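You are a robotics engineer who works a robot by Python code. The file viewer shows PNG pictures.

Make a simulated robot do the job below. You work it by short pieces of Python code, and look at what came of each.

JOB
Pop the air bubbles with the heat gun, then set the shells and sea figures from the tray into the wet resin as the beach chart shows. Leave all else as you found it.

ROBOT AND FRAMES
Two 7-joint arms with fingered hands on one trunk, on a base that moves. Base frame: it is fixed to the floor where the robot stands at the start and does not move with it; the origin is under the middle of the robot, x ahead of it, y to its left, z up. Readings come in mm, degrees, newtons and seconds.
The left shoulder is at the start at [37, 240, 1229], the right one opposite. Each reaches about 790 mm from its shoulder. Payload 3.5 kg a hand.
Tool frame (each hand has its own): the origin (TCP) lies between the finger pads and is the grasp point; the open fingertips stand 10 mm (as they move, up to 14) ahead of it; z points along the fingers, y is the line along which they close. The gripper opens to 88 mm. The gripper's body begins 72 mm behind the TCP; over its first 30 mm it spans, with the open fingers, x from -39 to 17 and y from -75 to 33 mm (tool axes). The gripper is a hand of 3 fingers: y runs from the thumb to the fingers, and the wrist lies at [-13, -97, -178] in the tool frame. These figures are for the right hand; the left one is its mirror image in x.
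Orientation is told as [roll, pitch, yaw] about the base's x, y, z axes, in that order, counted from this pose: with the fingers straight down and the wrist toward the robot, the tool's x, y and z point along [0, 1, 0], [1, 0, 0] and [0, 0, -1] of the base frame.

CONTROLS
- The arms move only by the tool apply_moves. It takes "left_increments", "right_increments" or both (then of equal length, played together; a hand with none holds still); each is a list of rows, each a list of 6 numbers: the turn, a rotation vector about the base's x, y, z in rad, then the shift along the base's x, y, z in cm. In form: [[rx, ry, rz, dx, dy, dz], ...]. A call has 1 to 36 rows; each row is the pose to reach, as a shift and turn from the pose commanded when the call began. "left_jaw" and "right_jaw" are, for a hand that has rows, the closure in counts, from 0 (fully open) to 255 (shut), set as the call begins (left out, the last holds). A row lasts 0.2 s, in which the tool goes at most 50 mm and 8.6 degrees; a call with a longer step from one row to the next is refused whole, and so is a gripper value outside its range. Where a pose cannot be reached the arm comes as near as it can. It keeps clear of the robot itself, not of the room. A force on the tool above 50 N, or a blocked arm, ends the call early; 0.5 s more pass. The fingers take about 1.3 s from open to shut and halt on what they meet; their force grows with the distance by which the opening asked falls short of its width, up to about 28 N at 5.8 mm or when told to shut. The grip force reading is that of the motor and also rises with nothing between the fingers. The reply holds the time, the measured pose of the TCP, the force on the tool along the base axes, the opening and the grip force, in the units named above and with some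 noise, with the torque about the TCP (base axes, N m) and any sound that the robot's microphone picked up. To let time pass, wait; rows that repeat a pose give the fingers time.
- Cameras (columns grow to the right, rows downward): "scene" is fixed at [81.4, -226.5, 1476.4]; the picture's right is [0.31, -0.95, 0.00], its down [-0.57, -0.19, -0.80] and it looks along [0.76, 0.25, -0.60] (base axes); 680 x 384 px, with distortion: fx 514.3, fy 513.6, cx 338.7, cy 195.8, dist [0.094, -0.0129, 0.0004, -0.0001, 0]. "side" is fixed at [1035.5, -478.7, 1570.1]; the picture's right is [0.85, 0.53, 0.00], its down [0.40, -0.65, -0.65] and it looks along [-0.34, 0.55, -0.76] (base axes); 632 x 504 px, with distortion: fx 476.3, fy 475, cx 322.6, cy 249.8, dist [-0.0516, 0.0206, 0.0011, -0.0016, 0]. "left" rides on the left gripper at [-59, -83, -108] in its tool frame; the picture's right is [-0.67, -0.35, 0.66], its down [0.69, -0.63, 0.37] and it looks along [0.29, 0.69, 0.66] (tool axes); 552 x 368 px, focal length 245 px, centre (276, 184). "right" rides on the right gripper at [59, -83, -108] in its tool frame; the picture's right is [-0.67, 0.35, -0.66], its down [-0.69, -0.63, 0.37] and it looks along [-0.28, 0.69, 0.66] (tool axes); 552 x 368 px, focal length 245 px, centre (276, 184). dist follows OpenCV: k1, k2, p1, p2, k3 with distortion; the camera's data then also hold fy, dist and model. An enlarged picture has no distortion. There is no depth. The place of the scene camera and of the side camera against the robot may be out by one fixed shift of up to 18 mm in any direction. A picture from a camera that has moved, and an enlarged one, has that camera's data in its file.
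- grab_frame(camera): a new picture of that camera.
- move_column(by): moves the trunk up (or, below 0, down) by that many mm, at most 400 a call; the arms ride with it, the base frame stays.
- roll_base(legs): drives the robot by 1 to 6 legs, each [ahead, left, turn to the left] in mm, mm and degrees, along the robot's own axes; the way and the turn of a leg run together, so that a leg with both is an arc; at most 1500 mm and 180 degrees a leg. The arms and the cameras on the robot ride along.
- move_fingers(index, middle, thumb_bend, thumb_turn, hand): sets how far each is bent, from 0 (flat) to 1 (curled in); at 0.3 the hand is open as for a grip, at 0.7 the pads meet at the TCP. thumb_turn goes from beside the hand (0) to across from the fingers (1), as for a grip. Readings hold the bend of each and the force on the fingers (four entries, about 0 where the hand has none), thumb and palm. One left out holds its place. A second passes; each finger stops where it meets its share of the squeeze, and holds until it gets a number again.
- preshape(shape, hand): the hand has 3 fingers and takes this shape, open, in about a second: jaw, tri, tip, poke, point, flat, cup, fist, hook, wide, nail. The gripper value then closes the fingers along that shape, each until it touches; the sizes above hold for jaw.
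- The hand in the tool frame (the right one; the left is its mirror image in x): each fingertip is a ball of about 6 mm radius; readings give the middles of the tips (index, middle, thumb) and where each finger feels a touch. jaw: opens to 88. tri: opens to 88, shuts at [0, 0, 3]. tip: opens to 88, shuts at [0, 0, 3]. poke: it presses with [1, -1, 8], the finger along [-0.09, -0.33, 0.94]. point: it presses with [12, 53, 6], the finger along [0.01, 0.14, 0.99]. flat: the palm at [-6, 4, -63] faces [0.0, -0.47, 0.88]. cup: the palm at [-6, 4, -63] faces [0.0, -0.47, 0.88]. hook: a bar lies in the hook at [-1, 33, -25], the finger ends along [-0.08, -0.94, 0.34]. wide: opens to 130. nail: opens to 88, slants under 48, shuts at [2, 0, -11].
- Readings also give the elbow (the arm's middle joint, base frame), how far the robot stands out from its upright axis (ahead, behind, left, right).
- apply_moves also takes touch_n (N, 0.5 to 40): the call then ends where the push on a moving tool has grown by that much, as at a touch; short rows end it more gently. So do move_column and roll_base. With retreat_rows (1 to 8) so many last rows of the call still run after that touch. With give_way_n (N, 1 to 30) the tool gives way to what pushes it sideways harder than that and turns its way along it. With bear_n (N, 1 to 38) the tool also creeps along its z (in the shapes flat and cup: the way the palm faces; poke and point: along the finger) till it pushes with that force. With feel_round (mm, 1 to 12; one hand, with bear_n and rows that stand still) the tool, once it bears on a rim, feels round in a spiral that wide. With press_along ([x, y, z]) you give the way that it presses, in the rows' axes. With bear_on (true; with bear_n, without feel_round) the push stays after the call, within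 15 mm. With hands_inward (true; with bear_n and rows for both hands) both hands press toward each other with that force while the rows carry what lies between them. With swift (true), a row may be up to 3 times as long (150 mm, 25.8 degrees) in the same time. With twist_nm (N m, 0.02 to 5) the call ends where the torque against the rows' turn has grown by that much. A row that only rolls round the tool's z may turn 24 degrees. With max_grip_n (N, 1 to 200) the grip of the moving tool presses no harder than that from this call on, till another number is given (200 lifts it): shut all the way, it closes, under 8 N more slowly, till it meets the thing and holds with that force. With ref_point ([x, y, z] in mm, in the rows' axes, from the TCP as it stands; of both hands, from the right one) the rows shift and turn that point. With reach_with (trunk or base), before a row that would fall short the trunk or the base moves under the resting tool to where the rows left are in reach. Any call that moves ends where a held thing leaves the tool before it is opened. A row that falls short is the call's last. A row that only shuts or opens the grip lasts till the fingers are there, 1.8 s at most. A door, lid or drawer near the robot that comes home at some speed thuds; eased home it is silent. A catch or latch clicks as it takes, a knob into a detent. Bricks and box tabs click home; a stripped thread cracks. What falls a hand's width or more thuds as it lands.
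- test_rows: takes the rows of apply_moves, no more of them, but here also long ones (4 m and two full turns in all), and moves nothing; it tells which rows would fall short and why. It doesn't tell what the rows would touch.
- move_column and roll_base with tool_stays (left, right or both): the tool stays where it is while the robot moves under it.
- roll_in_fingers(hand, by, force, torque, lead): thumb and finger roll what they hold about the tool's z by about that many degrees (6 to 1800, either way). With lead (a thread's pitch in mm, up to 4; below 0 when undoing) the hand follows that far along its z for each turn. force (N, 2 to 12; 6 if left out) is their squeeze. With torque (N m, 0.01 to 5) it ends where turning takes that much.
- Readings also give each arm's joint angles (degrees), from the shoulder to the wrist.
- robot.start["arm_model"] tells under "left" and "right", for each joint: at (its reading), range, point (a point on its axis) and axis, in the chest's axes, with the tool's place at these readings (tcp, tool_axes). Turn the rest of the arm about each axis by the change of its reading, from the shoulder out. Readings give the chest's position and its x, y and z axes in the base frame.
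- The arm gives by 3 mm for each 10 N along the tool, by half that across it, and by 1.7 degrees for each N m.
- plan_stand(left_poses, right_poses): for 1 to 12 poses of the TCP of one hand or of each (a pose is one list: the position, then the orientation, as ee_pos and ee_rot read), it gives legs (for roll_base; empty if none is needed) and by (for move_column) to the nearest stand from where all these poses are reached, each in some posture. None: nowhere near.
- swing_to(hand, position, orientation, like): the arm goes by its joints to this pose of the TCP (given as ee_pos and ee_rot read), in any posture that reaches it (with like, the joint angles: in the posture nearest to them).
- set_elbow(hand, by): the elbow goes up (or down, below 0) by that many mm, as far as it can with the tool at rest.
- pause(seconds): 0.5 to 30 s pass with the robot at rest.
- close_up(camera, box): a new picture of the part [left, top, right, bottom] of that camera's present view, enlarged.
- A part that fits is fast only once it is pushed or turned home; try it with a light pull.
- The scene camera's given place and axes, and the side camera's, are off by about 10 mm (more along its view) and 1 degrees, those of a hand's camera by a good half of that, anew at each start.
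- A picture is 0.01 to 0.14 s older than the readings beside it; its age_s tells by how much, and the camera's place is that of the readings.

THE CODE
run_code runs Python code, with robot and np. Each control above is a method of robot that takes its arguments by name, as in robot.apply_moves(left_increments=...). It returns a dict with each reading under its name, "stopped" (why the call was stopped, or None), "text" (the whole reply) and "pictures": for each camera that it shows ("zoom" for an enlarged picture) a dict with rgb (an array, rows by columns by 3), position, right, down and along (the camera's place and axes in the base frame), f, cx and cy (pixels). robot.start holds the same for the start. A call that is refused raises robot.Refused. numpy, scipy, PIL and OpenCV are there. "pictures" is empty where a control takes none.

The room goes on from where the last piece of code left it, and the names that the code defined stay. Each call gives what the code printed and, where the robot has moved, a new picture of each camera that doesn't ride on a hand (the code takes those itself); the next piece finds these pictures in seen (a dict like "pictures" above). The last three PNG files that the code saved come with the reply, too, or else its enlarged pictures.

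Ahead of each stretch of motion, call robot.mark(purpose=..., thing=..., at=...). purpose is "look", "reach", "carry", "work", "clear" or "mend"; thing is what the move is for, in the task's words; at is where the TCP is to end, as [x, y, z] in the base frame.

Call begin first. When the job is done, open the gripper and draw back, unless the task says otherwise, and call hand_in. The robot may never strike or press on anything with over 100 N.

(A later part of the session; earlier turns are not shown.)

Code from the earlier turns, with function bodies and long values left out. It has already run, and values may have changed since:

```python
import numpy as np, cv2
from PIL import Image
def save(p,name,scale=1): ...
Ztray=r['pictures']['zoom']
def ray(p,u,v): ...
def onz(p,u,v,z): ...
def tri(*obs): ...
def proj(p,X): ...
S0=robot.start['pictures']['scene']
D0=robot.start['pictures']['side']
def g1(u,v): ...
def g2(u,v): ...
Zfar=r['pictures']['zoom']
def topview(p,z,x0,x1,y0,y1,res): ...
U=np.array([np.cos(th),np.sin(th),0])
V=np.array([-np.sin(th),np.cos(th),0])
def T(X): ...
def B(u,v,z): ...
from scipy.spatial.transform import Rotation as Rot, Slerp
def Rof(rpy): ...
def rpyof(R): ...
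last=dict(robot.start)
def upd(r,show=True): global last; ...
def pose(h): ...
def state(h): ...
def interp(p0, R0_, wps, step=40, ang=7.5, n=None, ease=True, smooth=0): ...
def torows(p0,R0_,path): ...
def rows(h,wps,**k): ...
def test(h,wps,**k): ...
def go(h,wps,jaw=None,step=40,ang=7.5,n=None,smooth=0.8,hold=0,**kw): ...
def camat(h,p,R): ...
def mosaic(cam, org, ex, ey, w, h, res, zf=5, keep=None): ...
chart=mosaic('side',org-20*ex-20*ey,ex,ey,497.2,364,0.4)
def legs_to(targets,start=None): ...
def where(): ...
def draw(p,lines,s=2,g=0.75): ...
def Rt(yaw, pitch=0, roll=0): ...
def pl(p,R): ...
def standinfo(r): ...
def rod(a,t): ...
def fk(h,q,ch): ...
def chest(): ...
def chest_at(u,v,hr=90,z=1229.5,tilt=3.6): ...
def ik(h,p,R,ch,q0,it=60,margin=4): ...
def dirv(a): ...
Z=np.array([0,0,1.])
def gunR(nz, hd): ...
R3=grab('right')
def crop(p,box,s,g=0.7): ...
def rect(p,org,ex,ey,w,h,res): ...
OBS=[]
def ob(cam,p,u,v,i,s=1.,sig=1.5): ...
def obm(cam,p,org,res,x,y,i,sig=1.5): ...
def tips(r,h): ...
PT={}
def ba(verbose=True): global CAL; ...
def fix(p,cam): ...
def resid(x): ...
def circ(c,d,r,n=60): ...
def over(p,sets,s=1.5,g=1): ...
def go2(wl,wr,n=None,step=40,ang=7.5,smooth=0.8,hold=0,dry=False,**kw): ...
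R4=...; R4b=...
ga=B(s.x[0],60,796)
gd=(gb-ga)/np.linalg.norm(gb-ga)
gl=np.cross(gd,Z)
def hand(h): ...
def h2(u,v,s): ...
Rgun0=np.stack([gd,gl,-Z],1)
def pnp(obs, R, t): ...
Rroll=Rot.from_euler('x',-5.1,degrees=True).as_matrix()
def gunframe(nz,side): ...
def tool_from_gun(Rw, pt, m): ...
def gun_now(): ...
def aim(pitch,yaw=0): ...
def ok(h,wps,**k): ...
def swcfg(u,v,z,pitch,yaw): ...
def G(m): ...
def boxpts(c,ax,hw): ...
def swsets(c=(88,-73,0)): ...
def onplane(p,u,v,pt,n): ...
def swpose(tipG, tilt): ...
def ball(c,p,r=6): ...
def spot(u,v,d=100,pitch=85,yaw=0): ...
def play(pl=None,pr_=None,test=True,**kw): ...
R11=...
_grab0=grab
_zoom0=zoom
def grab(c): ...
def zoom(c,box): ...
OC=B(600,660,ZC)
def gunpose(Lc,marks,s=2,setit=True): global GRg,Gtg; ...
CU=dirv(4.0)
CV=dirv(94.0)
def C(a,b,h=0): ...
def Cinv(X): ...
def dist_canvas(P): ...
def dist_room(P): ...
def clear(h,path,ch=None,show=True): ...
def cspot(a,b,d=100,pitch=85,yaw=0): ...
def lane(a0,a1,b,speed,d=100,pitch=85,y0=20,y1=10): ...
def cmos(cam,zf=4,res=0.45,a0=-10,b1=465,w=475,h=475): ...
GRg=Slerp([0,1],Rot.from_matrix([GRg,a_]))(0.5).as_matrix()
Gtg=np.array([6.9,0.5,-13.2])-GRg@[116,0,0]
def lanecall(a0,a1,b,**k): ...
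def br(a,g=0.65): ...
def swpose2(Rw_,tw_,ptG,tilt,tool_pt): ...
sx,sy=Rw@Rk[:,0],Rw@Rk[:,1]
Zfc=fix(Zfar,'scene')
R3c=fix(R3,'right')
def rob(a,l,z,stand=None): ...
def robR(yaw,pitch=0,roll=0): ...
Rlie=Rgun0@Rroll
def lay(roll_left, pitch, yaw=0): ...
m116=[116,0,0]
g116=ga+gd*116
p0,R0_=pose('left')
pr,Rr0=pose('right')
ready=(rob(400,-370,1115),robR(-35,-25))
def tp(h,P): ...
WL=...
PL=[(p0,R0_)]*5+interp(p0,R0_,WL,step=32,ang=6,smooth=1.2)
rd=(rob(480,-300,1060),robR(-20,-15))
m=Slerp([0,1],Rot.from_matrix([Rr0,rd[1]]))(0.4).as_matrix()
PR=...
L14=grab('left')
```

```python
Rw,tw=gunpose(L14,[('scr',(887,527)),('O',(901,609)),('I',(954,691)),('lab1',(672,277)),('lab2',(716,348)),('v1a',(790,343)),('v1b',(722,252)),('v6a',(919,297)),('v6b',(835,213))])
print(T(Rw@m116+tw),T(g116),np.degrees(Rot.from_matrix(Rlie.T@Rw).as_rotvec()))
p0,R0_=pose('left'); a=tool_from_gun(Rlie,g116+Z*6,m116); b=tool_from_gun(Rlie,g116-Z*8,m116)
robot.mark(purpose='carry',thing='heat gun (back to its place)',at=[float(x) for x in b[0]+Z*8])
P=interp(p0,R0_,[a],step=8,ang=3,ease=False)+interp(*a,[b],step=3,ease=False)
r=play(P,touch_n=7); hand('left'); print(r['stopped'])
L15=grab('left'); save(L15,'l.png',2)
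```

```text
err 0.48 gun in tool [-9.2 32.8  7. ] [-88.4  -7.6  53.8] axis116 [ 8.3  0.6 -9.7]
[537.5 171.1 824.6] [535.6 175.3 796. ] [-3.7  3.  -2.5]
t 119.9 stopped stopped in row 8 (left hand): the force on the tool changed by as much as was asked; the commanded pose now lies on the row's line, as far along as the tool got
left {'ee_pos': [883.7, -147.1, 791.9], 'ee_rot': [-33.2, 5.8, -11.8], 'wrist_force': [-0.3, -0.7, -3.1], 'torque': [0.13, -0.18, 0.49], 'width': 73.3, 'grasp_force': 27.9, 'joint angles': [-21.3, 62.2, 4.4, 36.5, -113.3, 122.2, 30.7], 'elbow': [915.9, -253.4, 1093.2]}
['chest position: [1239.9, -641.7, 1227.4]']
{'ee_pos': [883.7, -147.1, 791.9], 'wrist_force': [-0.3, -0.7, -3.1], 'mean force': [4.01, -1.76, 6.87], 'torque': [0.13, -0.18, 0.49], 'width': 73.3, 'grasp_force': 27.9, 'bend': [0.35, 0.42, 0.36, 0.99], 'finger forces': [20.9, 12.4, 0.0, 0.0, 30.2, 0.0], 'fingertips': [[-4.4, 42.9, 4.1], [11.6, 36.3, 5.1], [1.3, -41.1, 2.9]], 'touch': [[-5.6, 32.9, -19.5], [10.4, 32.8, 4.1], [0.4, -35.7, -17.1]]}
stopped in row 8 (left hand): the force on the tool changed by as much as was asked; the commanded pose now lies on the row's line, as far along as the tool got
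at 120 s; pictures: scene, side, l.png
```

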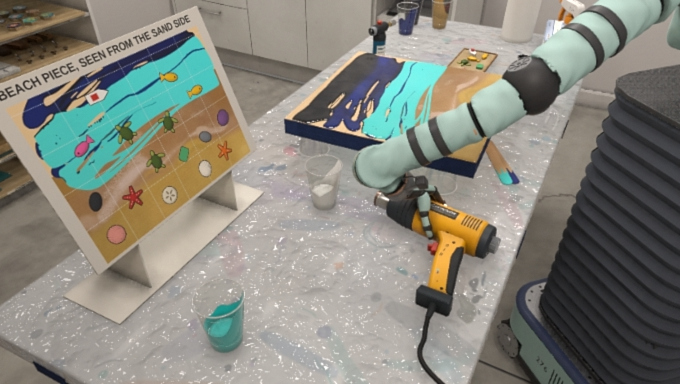

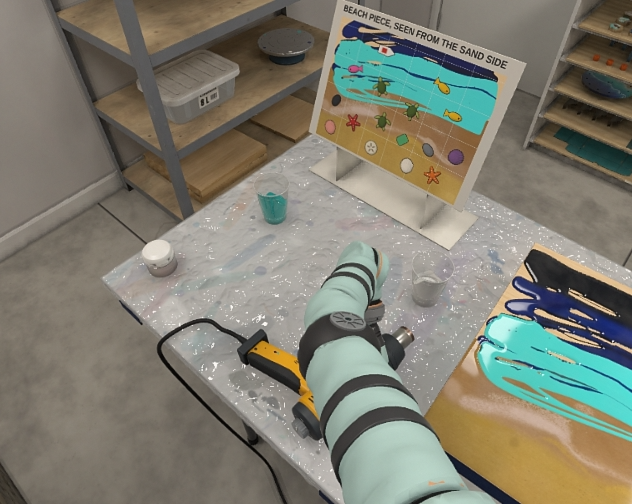

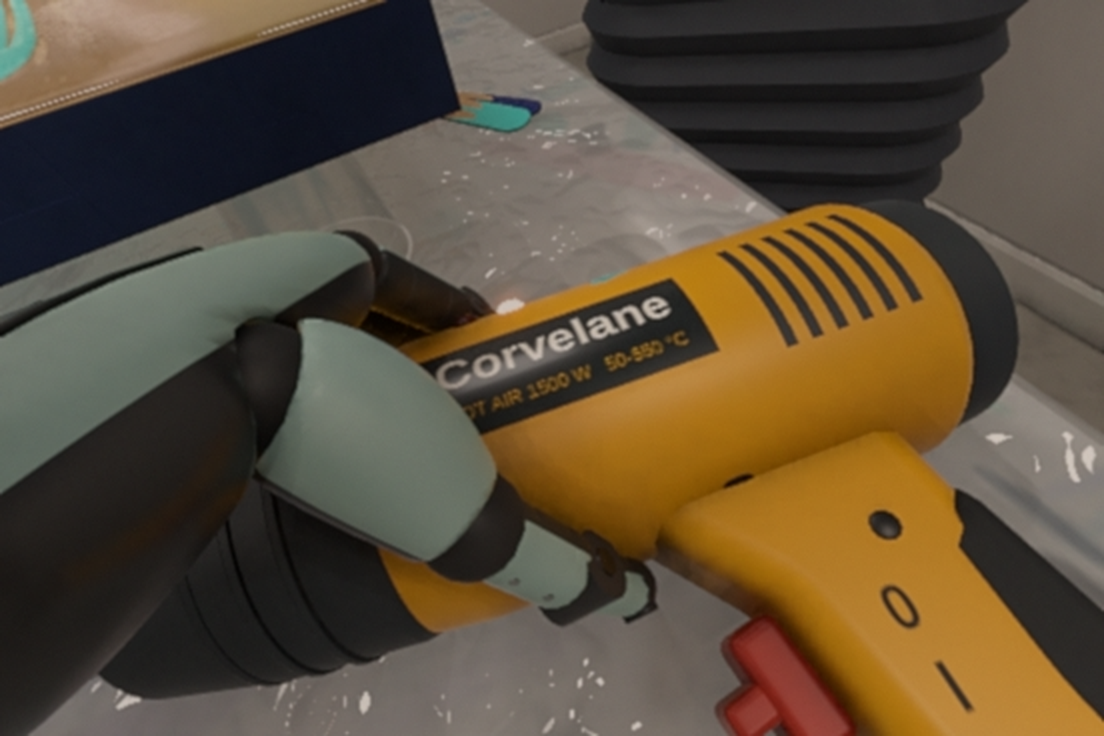

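```python
p0,R0_=pose('left'); rest=(B(600,80,985),Rt(-15,0))
m=Slerp([0,1],Rot.from_matrix([R0_,rest[1]]))(0.08).as_matrix()
P=[(p0-Z*1,R0_),(p0-Z*1.5,R0_),(p0-Z*1.5,R0_)]+interp(p0-Z*1.5,R0_,[(p0+Z*25-R0_[:,2]*10,R0_),(p0+Z*75-R0_[:,2]*10,m),rest],step=30,smooth=0.6); clear('left',P); print(tp('left',P))
robot.mark(purpose='clear',thing='heat gun',at=[float(x) for x in rest[0]])
r=play(P,left_jaw=0); hand('left')
save(zoom('scene',[350,170,520,330]),'b.png',1.5)
```

```text
left {'wrist': (105, 'cup', 2), 'flange': (86, 'table', 2), 'cam': (144, 'table', 1), 'knuckles': (65, 'table', 2), 'forearm(low elbow)': (80, 'canvas', 12), 'elbow(low)': (68, 'canvas', 12)}
every row is in reach
t 124.0 stopped None
left {'ee_pos': [933.7, -245.1, 986.0], 'ee_rot': [1.0, 0.9, 64.4], 'wrist_force': [-0.4, 0.1, 0.2], 'torque': [-0.02, -0.04, -0.02], 'width': 82.2, 'grasp_force': 0.1, 'joint angles': [-53.1, 0.9, 79.5, 137.3, -131.2, 98.7, 123.9], 'elbow': [919.8, -588.9, 1058.2]}
['chest position: [1241.4, -644.0, 1224.8]']
{'ee_pos': [933.7, -245.1, 986.0], 'wrist_force': [-0.4, 0.1, 0.2], 'mean force': [4.01, -1.76, 6.87], 'torque': [-0.02, -0.04, -0.02], 'width': 82.2, 'grasp_force': 0.1, 'bend': [0.31, 0.3, 0.34, 0.97], 'finger forces': [0.0, 0.0, 0.1, 0.0, 0.0, 0.1], 'fingertips': [[-5.5, 48.4, 2.7], [9.5, 49.5, 4.5], [0.2, -49.0, 0.9]], 'touch': [[-5.6, 32.9, -19.5], [10.4, 32.8, 4.1], [0.4, -35.7, -17.1]]}
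at 124 s; pictures: scene, side, b.png
```

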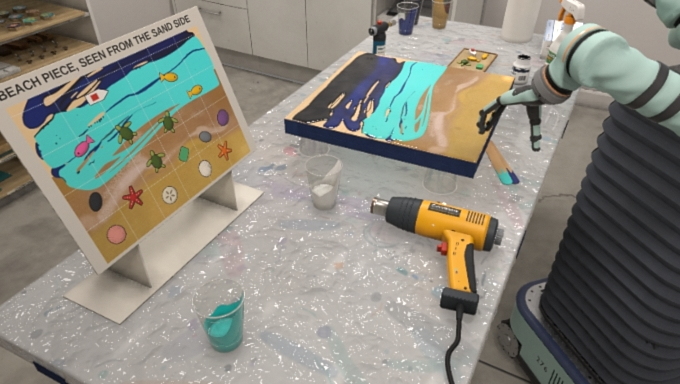

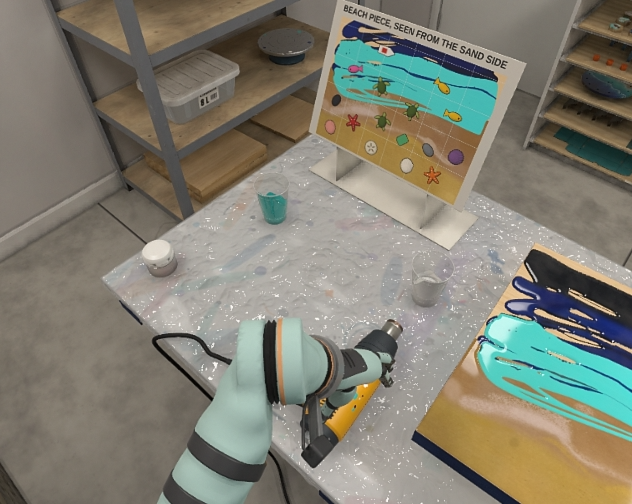

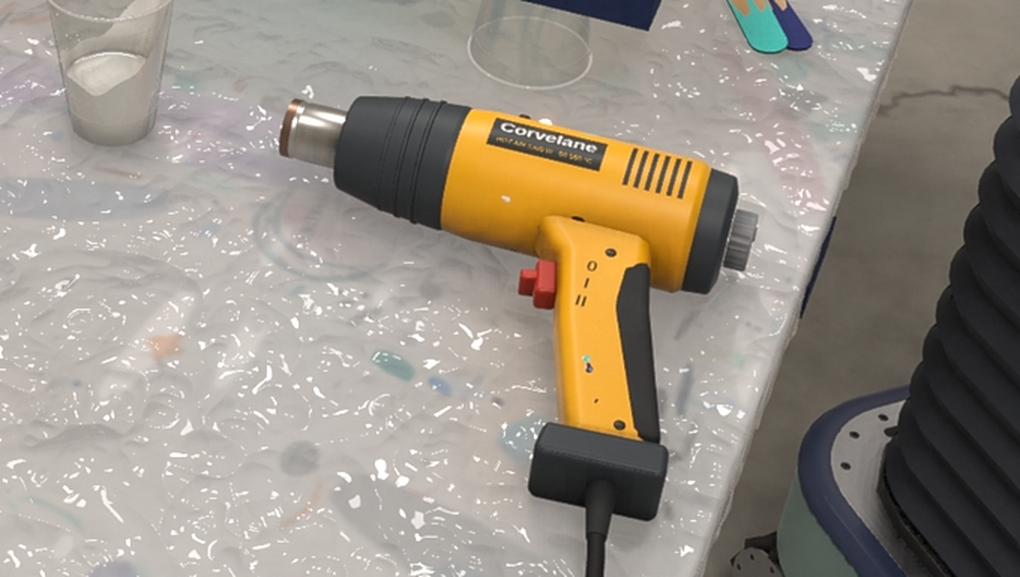

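```python
zz=zoom('scene',[350,170,520,330]); print('screw moved',T(onz(zz,611/1.5,253/1.5,810))-T(PT['scrT']),T(onz(zz,619/1.5,425/1.5,800))-T(PT['scrB']))
robot.mark(purpose='reach',thing='tray of shells and sea figures',at=[float(x) for x in B(885,292,1062)])
r=upd(robot.roll_base(legs=legs_to([(1000,-256,133)]))); state('left'); state('right'); where(); print([l for l in r['text'].split('\n') if not l.startswith(('left_','right_'))])
Ra=grab('right'); save(Ra,'r.png',2)
```

```text
screw moved [ 15.3 -13.8   0. ] [ 22.1 -38.3   0.3]
t 128.0 stopped None
left {'ee_pos': [857.7, -931.5, 984.7], 'ee_rot': [1.2, 0.9, 151.3], 'wrist_force': [-0.7, 0.4, -0.2], 'torque': [-0.01, 0.01, -0.01], 'width': 82.2, 'grasp_force': 0.1, 'joint angles': [-53.0, 1.0, 79.5, 137.4, -131.3, 98.6, 124.0], 'elbow': [1201.6, -964.4, 1056.0]}
right {'ee_pos': [1249.9, -74.6, 1060.3], 'ee_rot': [-0.2, -14.9, 103.9], 'wrist_force': [0.0, -0.3, -0.2], 'torque': [-0.02, 0.02, 0.01], 'width': 17.1, 'grasp_force': 0.0, 'joint angles': [37.9, 65.9, -28.5, 128.9, 65.3, -112.6, 109.0], 'elbow': [1577.8, -215.3, 1140.6]}
robot uv [ 998.  -256.9] heading rel 133.45 stands [512.0, 310.0, 548.0, 564.0]
['t: 128.0', 'trunk travel left (down, up): [-301.0, 154.0]', 'robot x, y, heading: [1268.6, -641.7, 123.7]', 'stands out: [512.0, 310.0, 548.0, 564.0]', 'chest position: [1276.1, -649.1, 1225.0]', 'chest axes: [[-0.5557, 0.8289, -0.0642], [-0.8306, -0.5569, 0.0], [-0.0357, 0.0533, 0.9979]]']
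at 128 s; pictures: scene, side, r.png
```

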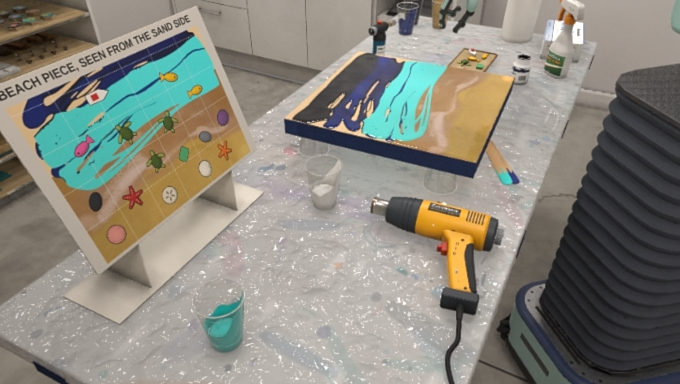

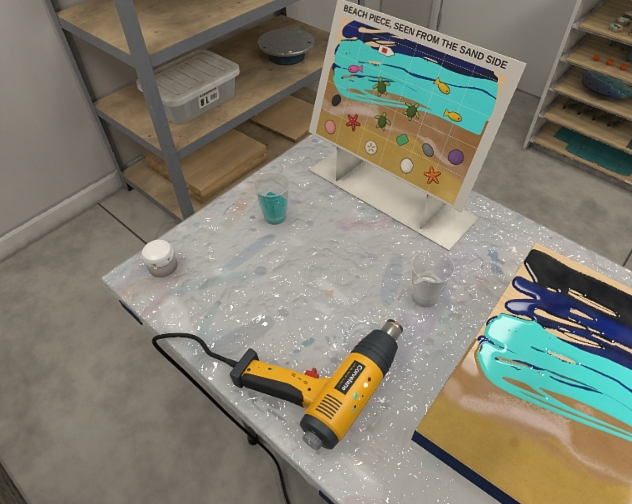

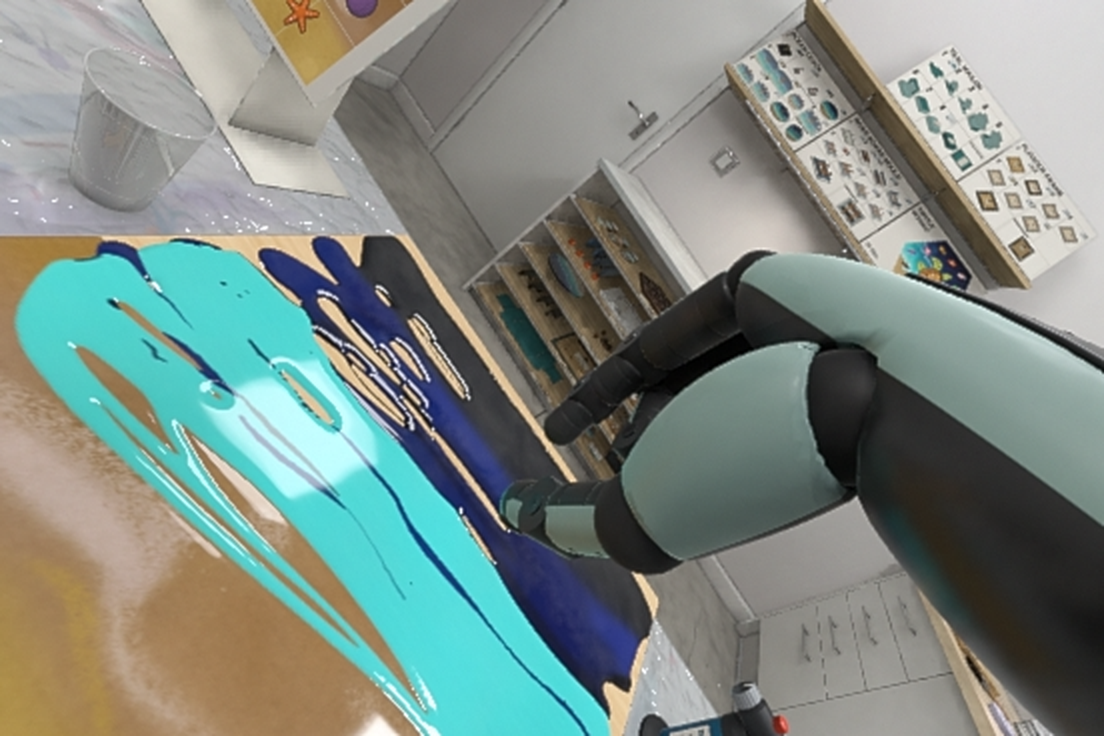

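```python
k2=[];k3=[]
m2=mosaic('scene',C(-10,465),CU,-CV,475,475,0.4,zf=6,keep=k2); m3=mosaic('right',C(-10,465),CU,-CV,475,475,0.4,zf=4,keep=k3); m1=mosaic('side',C(-10,465),CU,-CV,475,475,0.4,zf=6)
Image.fromarray(br(m2,0.85)).save('a.png'); Image.fromarray(br(m3,0.85)).save('b.png'); Image.fromarray(br(m1,0.85)).save('c.png')
Ra_raw=_grab0('right')
```

```text
at 128 s; pictures: a.png, b.png, c.png
```

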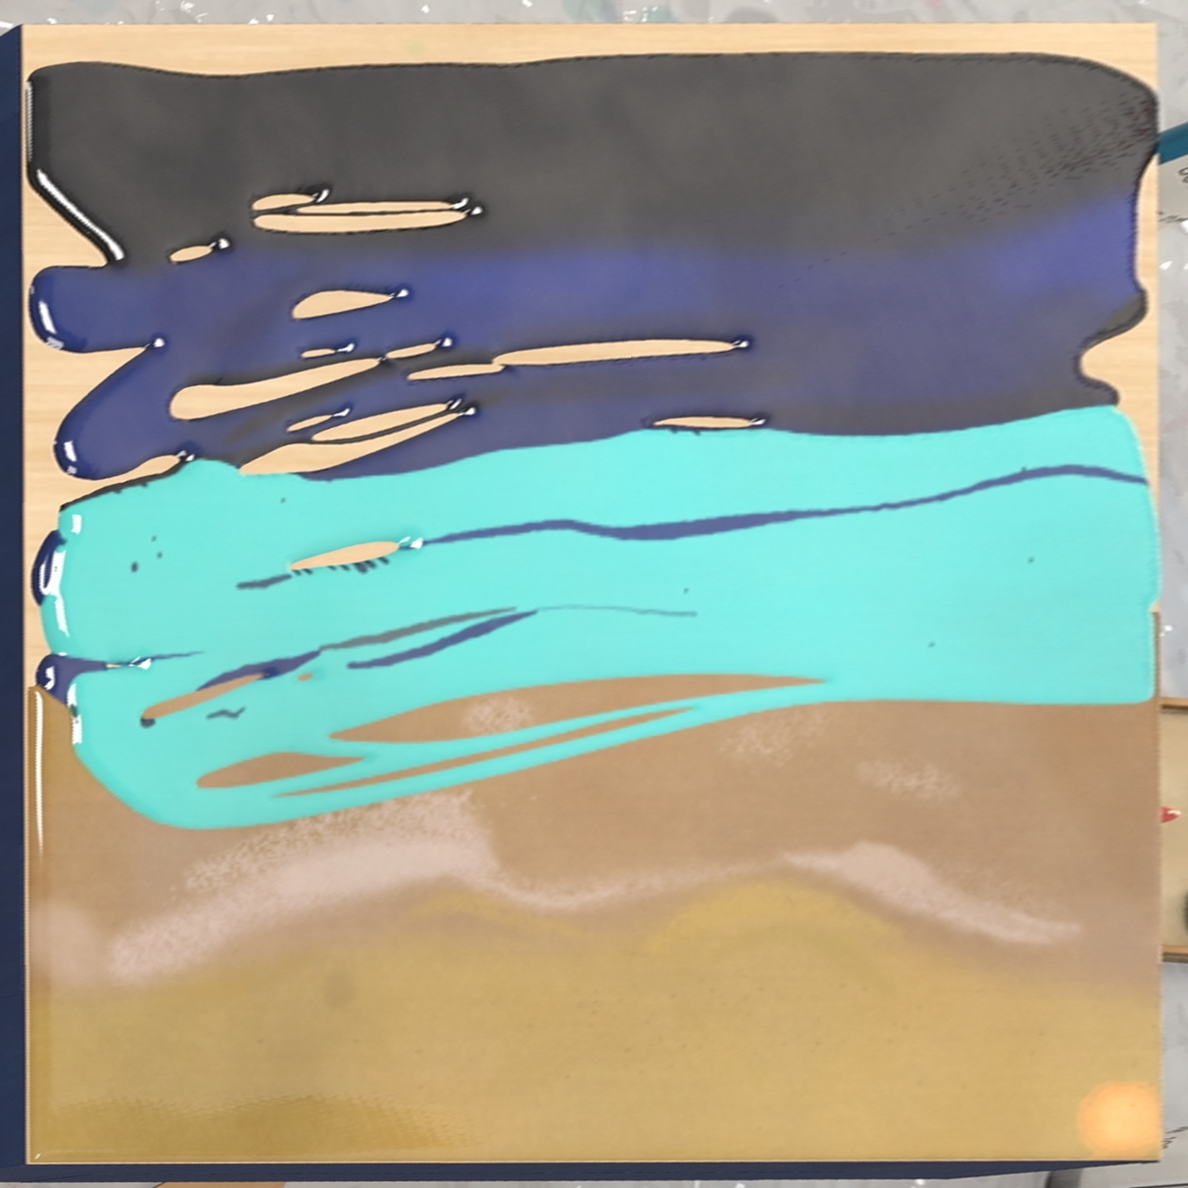

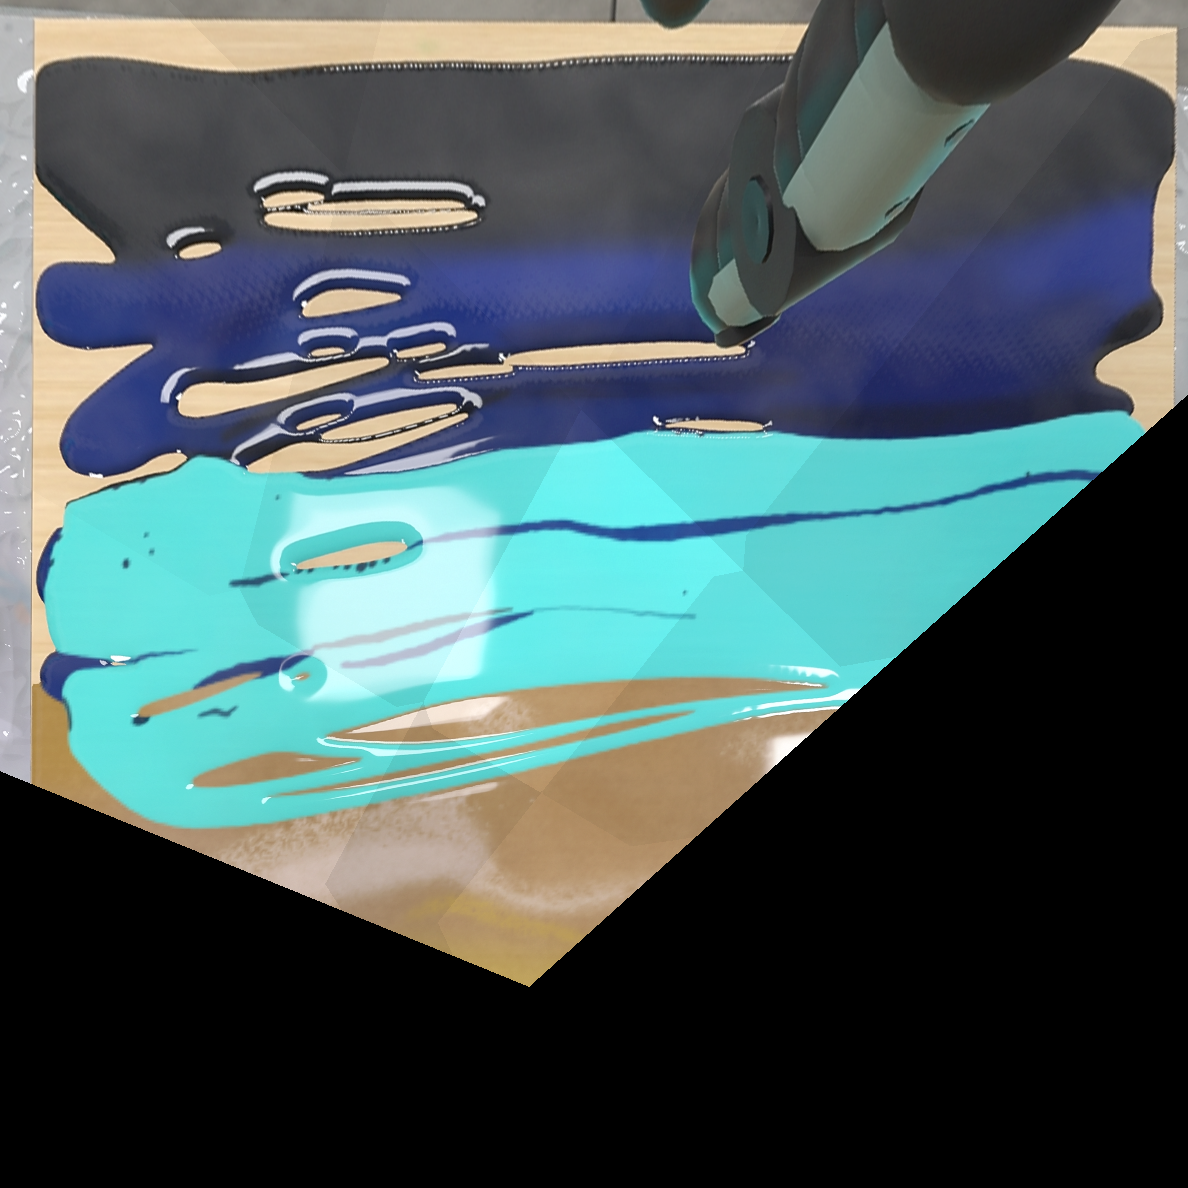

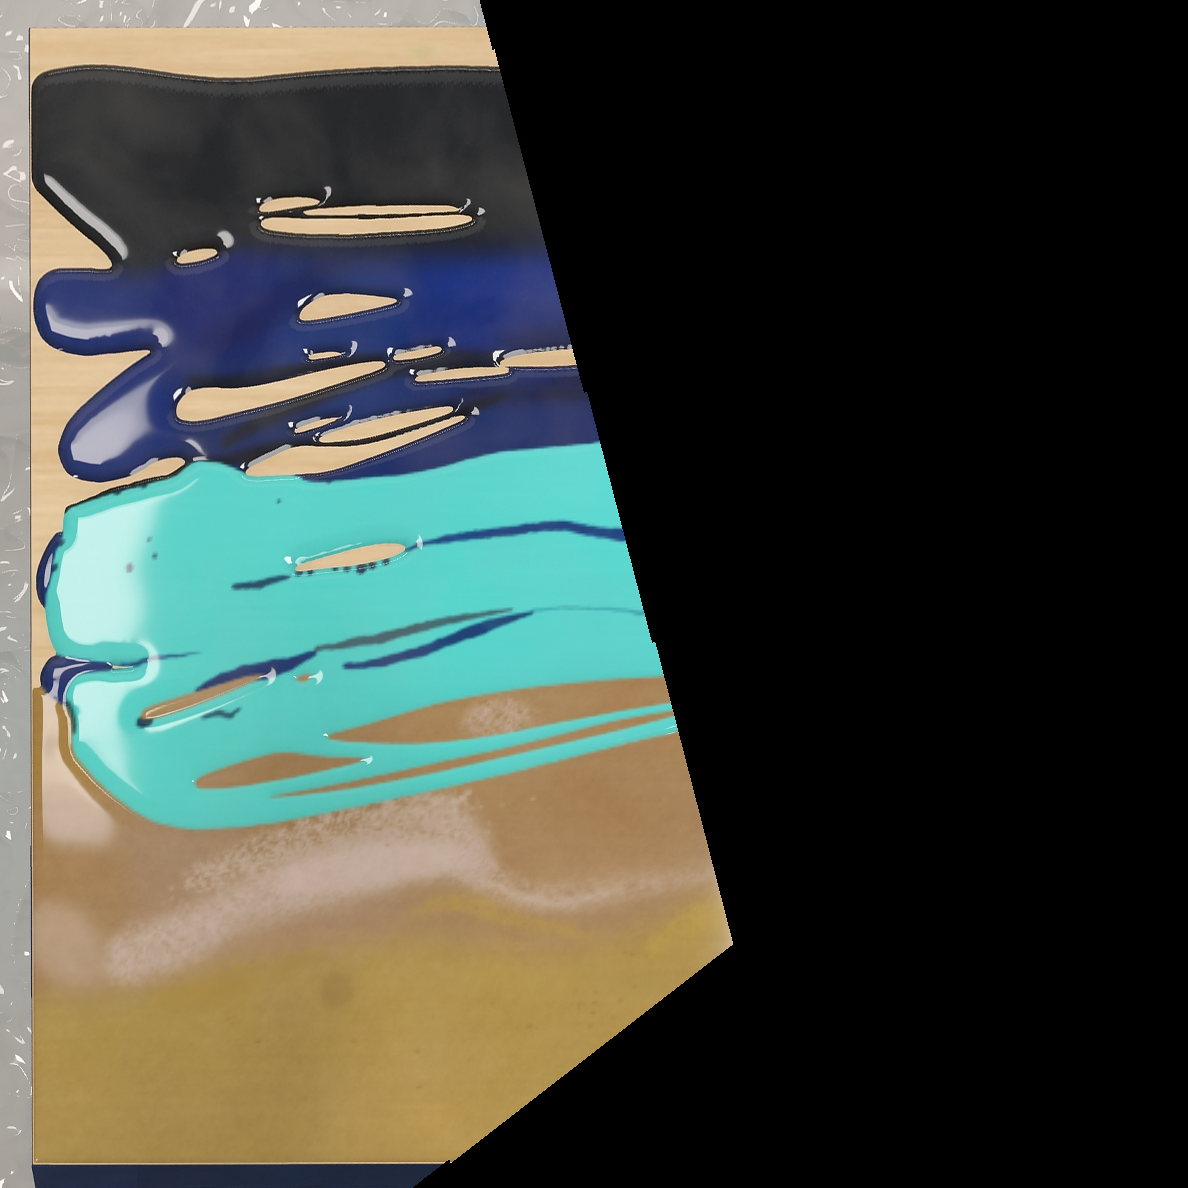

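```python
def Ry_(ang,pitch=0,roll=0): return Rt(ang-90,pitch,roll)   # tool y heading in the table frame
pr,Rr0=pose('right'); hov=(B(1275,325,880),Ry_(80))
P=interp(pr,Rr0,[(B(1200,310,990),Ry_(88,-3)),hov],step=40,smooth=1.2); clear('right',P)
robot.mark(purpose='reach',thing='sand dollar',at=[float(x) for x in B(1263,338,770)])
r=play(None,P,right_jaw=85); hand('right')
Rb_raw=_grab0('right'); Rb=fix(Rb_raw,'right'); save(Rb,'r.png',2)
kb=[]; tb=mosaic('right',B(1030,450,768),U,-V,330,170,0.25,zf=3,keep=kb); Image.fromarray(tb).save('t.png')
```

```text
right {'wrist': (130, 'spray', 12), 'flange': (128, 'navy', 12), 'cam': (129, 'canvas', 12), 'knuckles': (122, 'navy', 12), 'forearm(low elbow)': (66, 'spray', 6), 'elbow(low)': (54, 'spray', 6)}
t 131.8 stopped None
right {'ee_pos': [1638.6, -115.6, 881.9], 'ee_rot': [0.1, 0.1, 70.5], 'wrist_force': [-0.6, 0.2, 0.3], 'torque': [0.03, -0.01, -0.01], 'width': 58.4, 'grasp_force': 0.1, 'joint angles': [-42.0, 60.4, 22.9, 114.5, 49.5, -67.7, 84.0], 'elbow': [1744.3, -460.3, 1135.1]}
['chest position: [1278.2, -650.4, 1227.7]']
{'ee_pos': [1638.6, -115.6, 881.9], 'wrist_force': [-0.6, 0.2, 0.3], 'mean force': [-0.15, 0.04, 0.17], 'torque': [0.03, -0.01, -0.01], 'width': 58.4, 'grasp_force': 0.1, 'bend': [0.44, 0.93, 0.42, 0.99], 'finger forces': [0.1, 0.0, 0.1, 0.0, 0.0, 0.0], 'fingertips': [[0.4, 34.9, 3.2], [-7.0, -2.8, -39.6], [0.5, -36.5, 2.2]], 'touch': [[0.9, 2.6, 2.0], None, [1.5, -5.0, 2.2]]}
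at 132 s; pictures: scene, side, r.png, t.png
```

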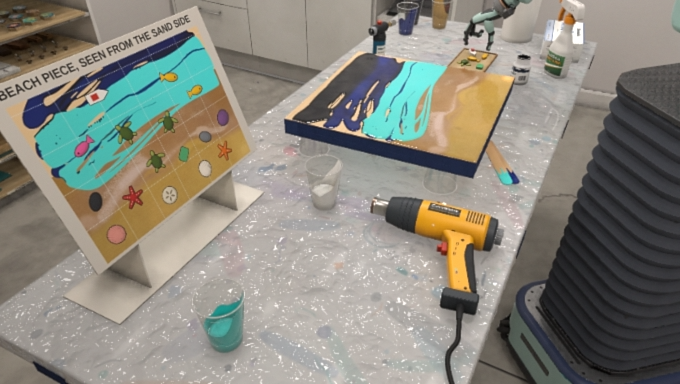

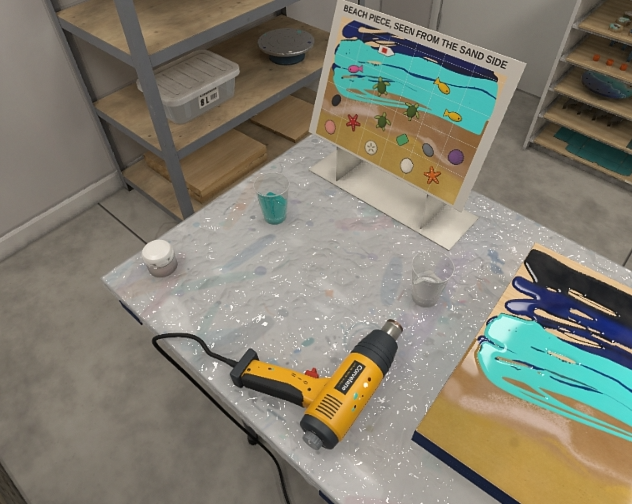

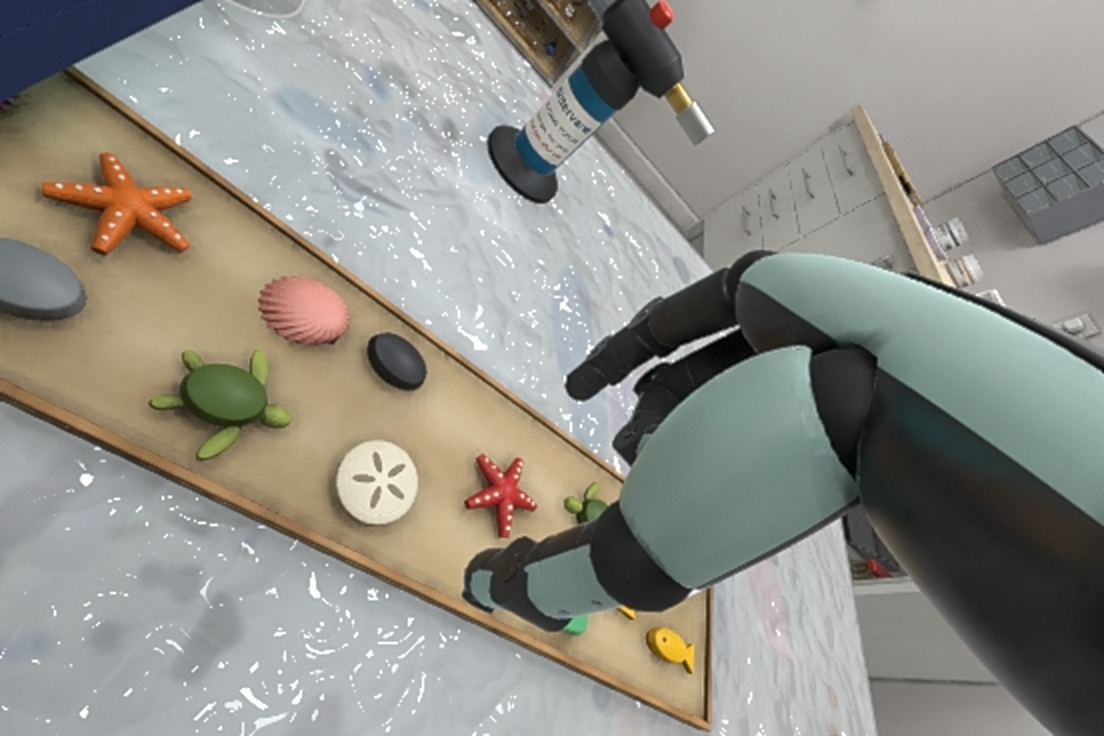

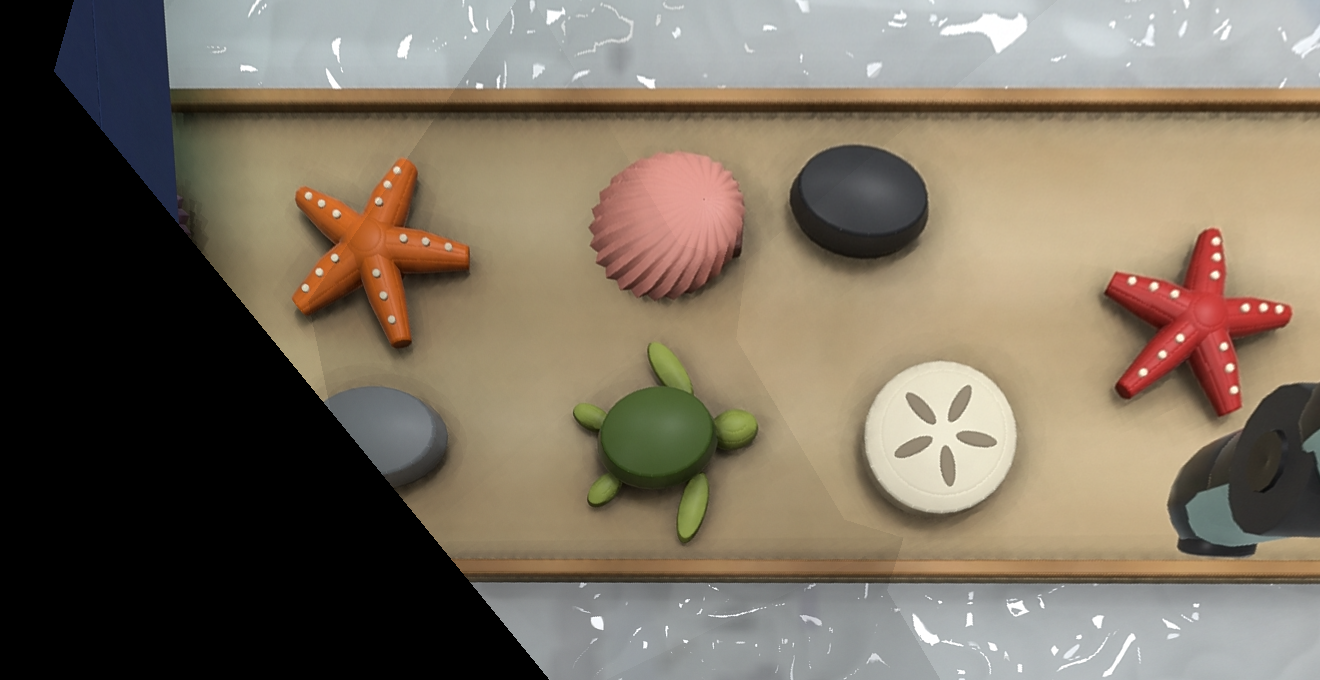

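```python
def obw(cam,raw,X,i,sig=1.5):
    q=proj(fix(raw,cam),X)[0]; ob(cam,raw,q[0],q[1],i,1,sig)
OBS=[o for o in OBS if not (o[4] in ('dollar','rstar','ostar','gpeb','bpeb'))]
for k in ('gpeb','bpeb'): PT.pop(k,None)
for k,a,b,c,d in [('dollar',(945,436),(732,268),(735,273),(461,547)),('rstar',(1207,314),(861,214),(863,218),(510,612)),('ostar',(370,240),(451,178),(455,182),(450,396))]:
    obw('right',Rb_raw,B(1030+a[0]*.25,450-a[1]*.25,768),k,2); obw('right',R4b,B(900+b[0]*.5,480-b[1]*.5,765),k,3); obw('right',R4,B(900+c[0]*.5,480-c[1]*.5,765),k,3); ob('right',R11,*d,k,2,3)
ob('right',R3,20,311,'rstar',2.4,4); ob('scene',Ztray,237,247,'rstar',1,2)
ob('right',Rb_raw,711,728,'trayNR',2,4); ob('right',Rb_raw,664,641,'eye2',2,3)
def cm(x,y): return C(-10+x*.4,465-y*.4)
for i,(s_,r_,d_) in enumerate([((135,567),(126,564),(130,568)),((686,591),(684,593),None),((284,500),(278,497),(279,501)),((695,613),(695,616),None),((1024,469),(1028,475),None),((222,713),(213,712),(217,714))]):
    k='n%d'%i; obw('scene',S0,cm(*s_),k,1); obw('right',Ra_raw,cm(*r_),k,2.5)
    if d_: obw('side',D0,cm(*d_),k,1)
for k,s_,r_,d_ in [('nFL',(22,25),(35,19),(30,28)),('nFR',(1158,24),(1177,28),None),('nNL',(26,1163),None,(33,1163))]:
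    obw('scene',S0,cm(*s_),k,1)
    if r_: obw('right',Ra_raw,cm(*r_),k,2.5)
    if d_: obw('side',D0,cm(*d_),k,1)
def oc(x,y): return OC+U*x*.55-V*y*.55
for k,uv in [('nFL',(59,103)),('n0',(150,496)),('n2',(271,426)),('n1',(561,487))]: obw('right',R11,oc(*uv),k,3)
obw('right',R11,oc(954,889),'nNR',3); obw('scene',S0,cm(1162,1160),'nNR',1.5)
zt_=_zoom0('right',[255,160,335,215]); t=tips(last,'right'); zc=fix(zt_,'right'); Image.fromarray(over(zc,[(ball(t[0],zc),(255,0,0))],2,0.5)).save('a.png')
x=ba()
for k in ['dollar','rstar','ostar','trayFR','trayNR','eye1','eye2','cabin']: print(k,T(PT[k]))
for k in ['nFL','nFR','nNL','nNR','n0','n1','n2','n3','n4','n5']: print(k,Cinv(PT[k]))
```

```text
scene [-0.52, -0.5, -0.35, -14.44, 10.64, -2.31]
side [0.19, -0.31, 0.15, 0.54, 4.27, 14.36]
left [-0.23, -0.41, 0.15, 1.27, 5.01, 6.72]
right [0.54, 0.79, -0.18, -3.21, 2.58, 5.31]
canvas z 871.2790105540979 table z 758.8158536012692 rms 0.7855774726951119 [('right', 'n2', 4.9)]
dollar [1264.8  338.5  773.7]
rstar [1327.4  367.4  773.9]
ostar [1125.1  387.   770.5]
trayFR [1524.1  426.7  765.2]
trayNR [1520.4  308.   768.1]
eye1 [1439.3  381.7  772.6]
eye2 [1464.1  339.3  773.9]
cabin [1488.2  386.6  780. ]
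nFL [  2.2 457.2  -0.8]
nFR [461.  458.6  -2.2]
nNL [ 2.9  0.6 -1.7]
nNR [459.1   1.2  -2.1]
n0 [ 42.  237.6   1.8]
n1 [263.3 228.2   1.2]
n2 [102.2 265.7   0.5]
n3 [267.9 219.5   0.1]
n4 [401.  277.4  -0.7]
n5 [ 76.8 179.3   1.4]
at 132 s; pictures: a.png
```

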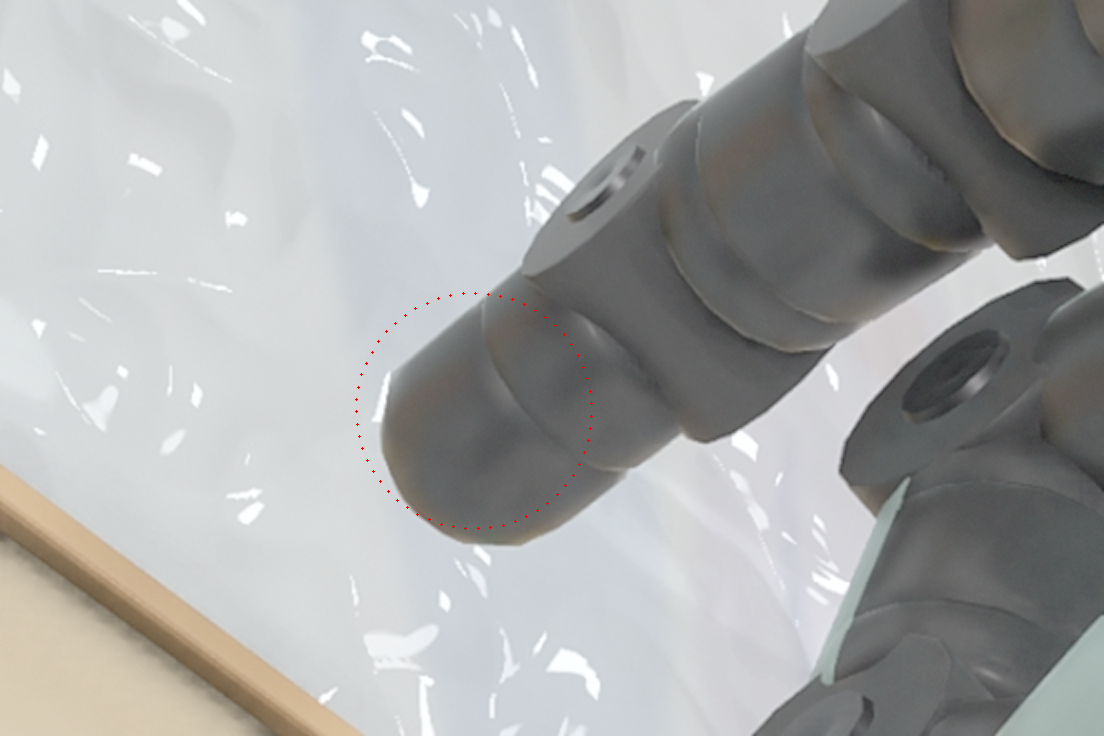

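```python
def grid(im,x0,y0,res,st=10,lab=20):
    im=im.copy(); h,w=im.shape[:2]; ov=im.copy()
    for x in np.arange(np.ceil(x0/st)*st,x0+w*res,st):
        X=int(round((x-x0)/res)); cv2.line(ov,(X,0),(X,h),(0,0,255),1)
        if x%lab==0: cv2.putText(im,str(int(x)),(X+2,12),0,0.42,(0,0,0),1,cv2.LINE_AA); cv2.putText(ov,str(int(x)),(X+2,12),0,0.42,(0,0,0),1,cv2.LINE_AA)
    for y in np.arange(np.floor(y0/st)*st,y0-h*res,-st):
        Y=int(round((y0-y)/res)); cv2.line(ov,(0,Y),(w,Y),(0,0,255),1)
        if y%lab==0: cv2.putText(im,str(int(y)),(2,Y-2),0,0.42,(0,0,0),1,cv2.LINE_AA); cv2.putText(ov,str(int(y)),(2,Y-2),0,0.42,(0,0,0),1,cv2.LINE_AA)
    return cv2.addWeighted(im,0.75,ov,0.25,0)
tb=mosaic('right',B(1090,440,768),U,-V,280,140,0.2,zf=3); Image.fromarray(grid(tb,1090,440,0.2)).save('a.png')
t2=rect(fix(R3,'right'),B(1290,440,768),U,-V,250,140,0.2); Image.fromarray(grid(t2,1290,440,0.2)).save('b.png')
# chart in its own millimetres
Mx=np.array([[0.3*1142/457.2,0,49.5],[0,0.3*193.5/76.2,861-320*193.5/76.2]])
chart2=cv2.warpAffine(chart,Mx,(1524,1067),flags=cv2.INTER_CUBIC|cv2.WARP_INVERSE_MAP); Image.fromarray(grid(chart2,0,320,0.3)).save('c.png')
```

```text
at 132 s; pictures: a.png, b.png, c.png
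```

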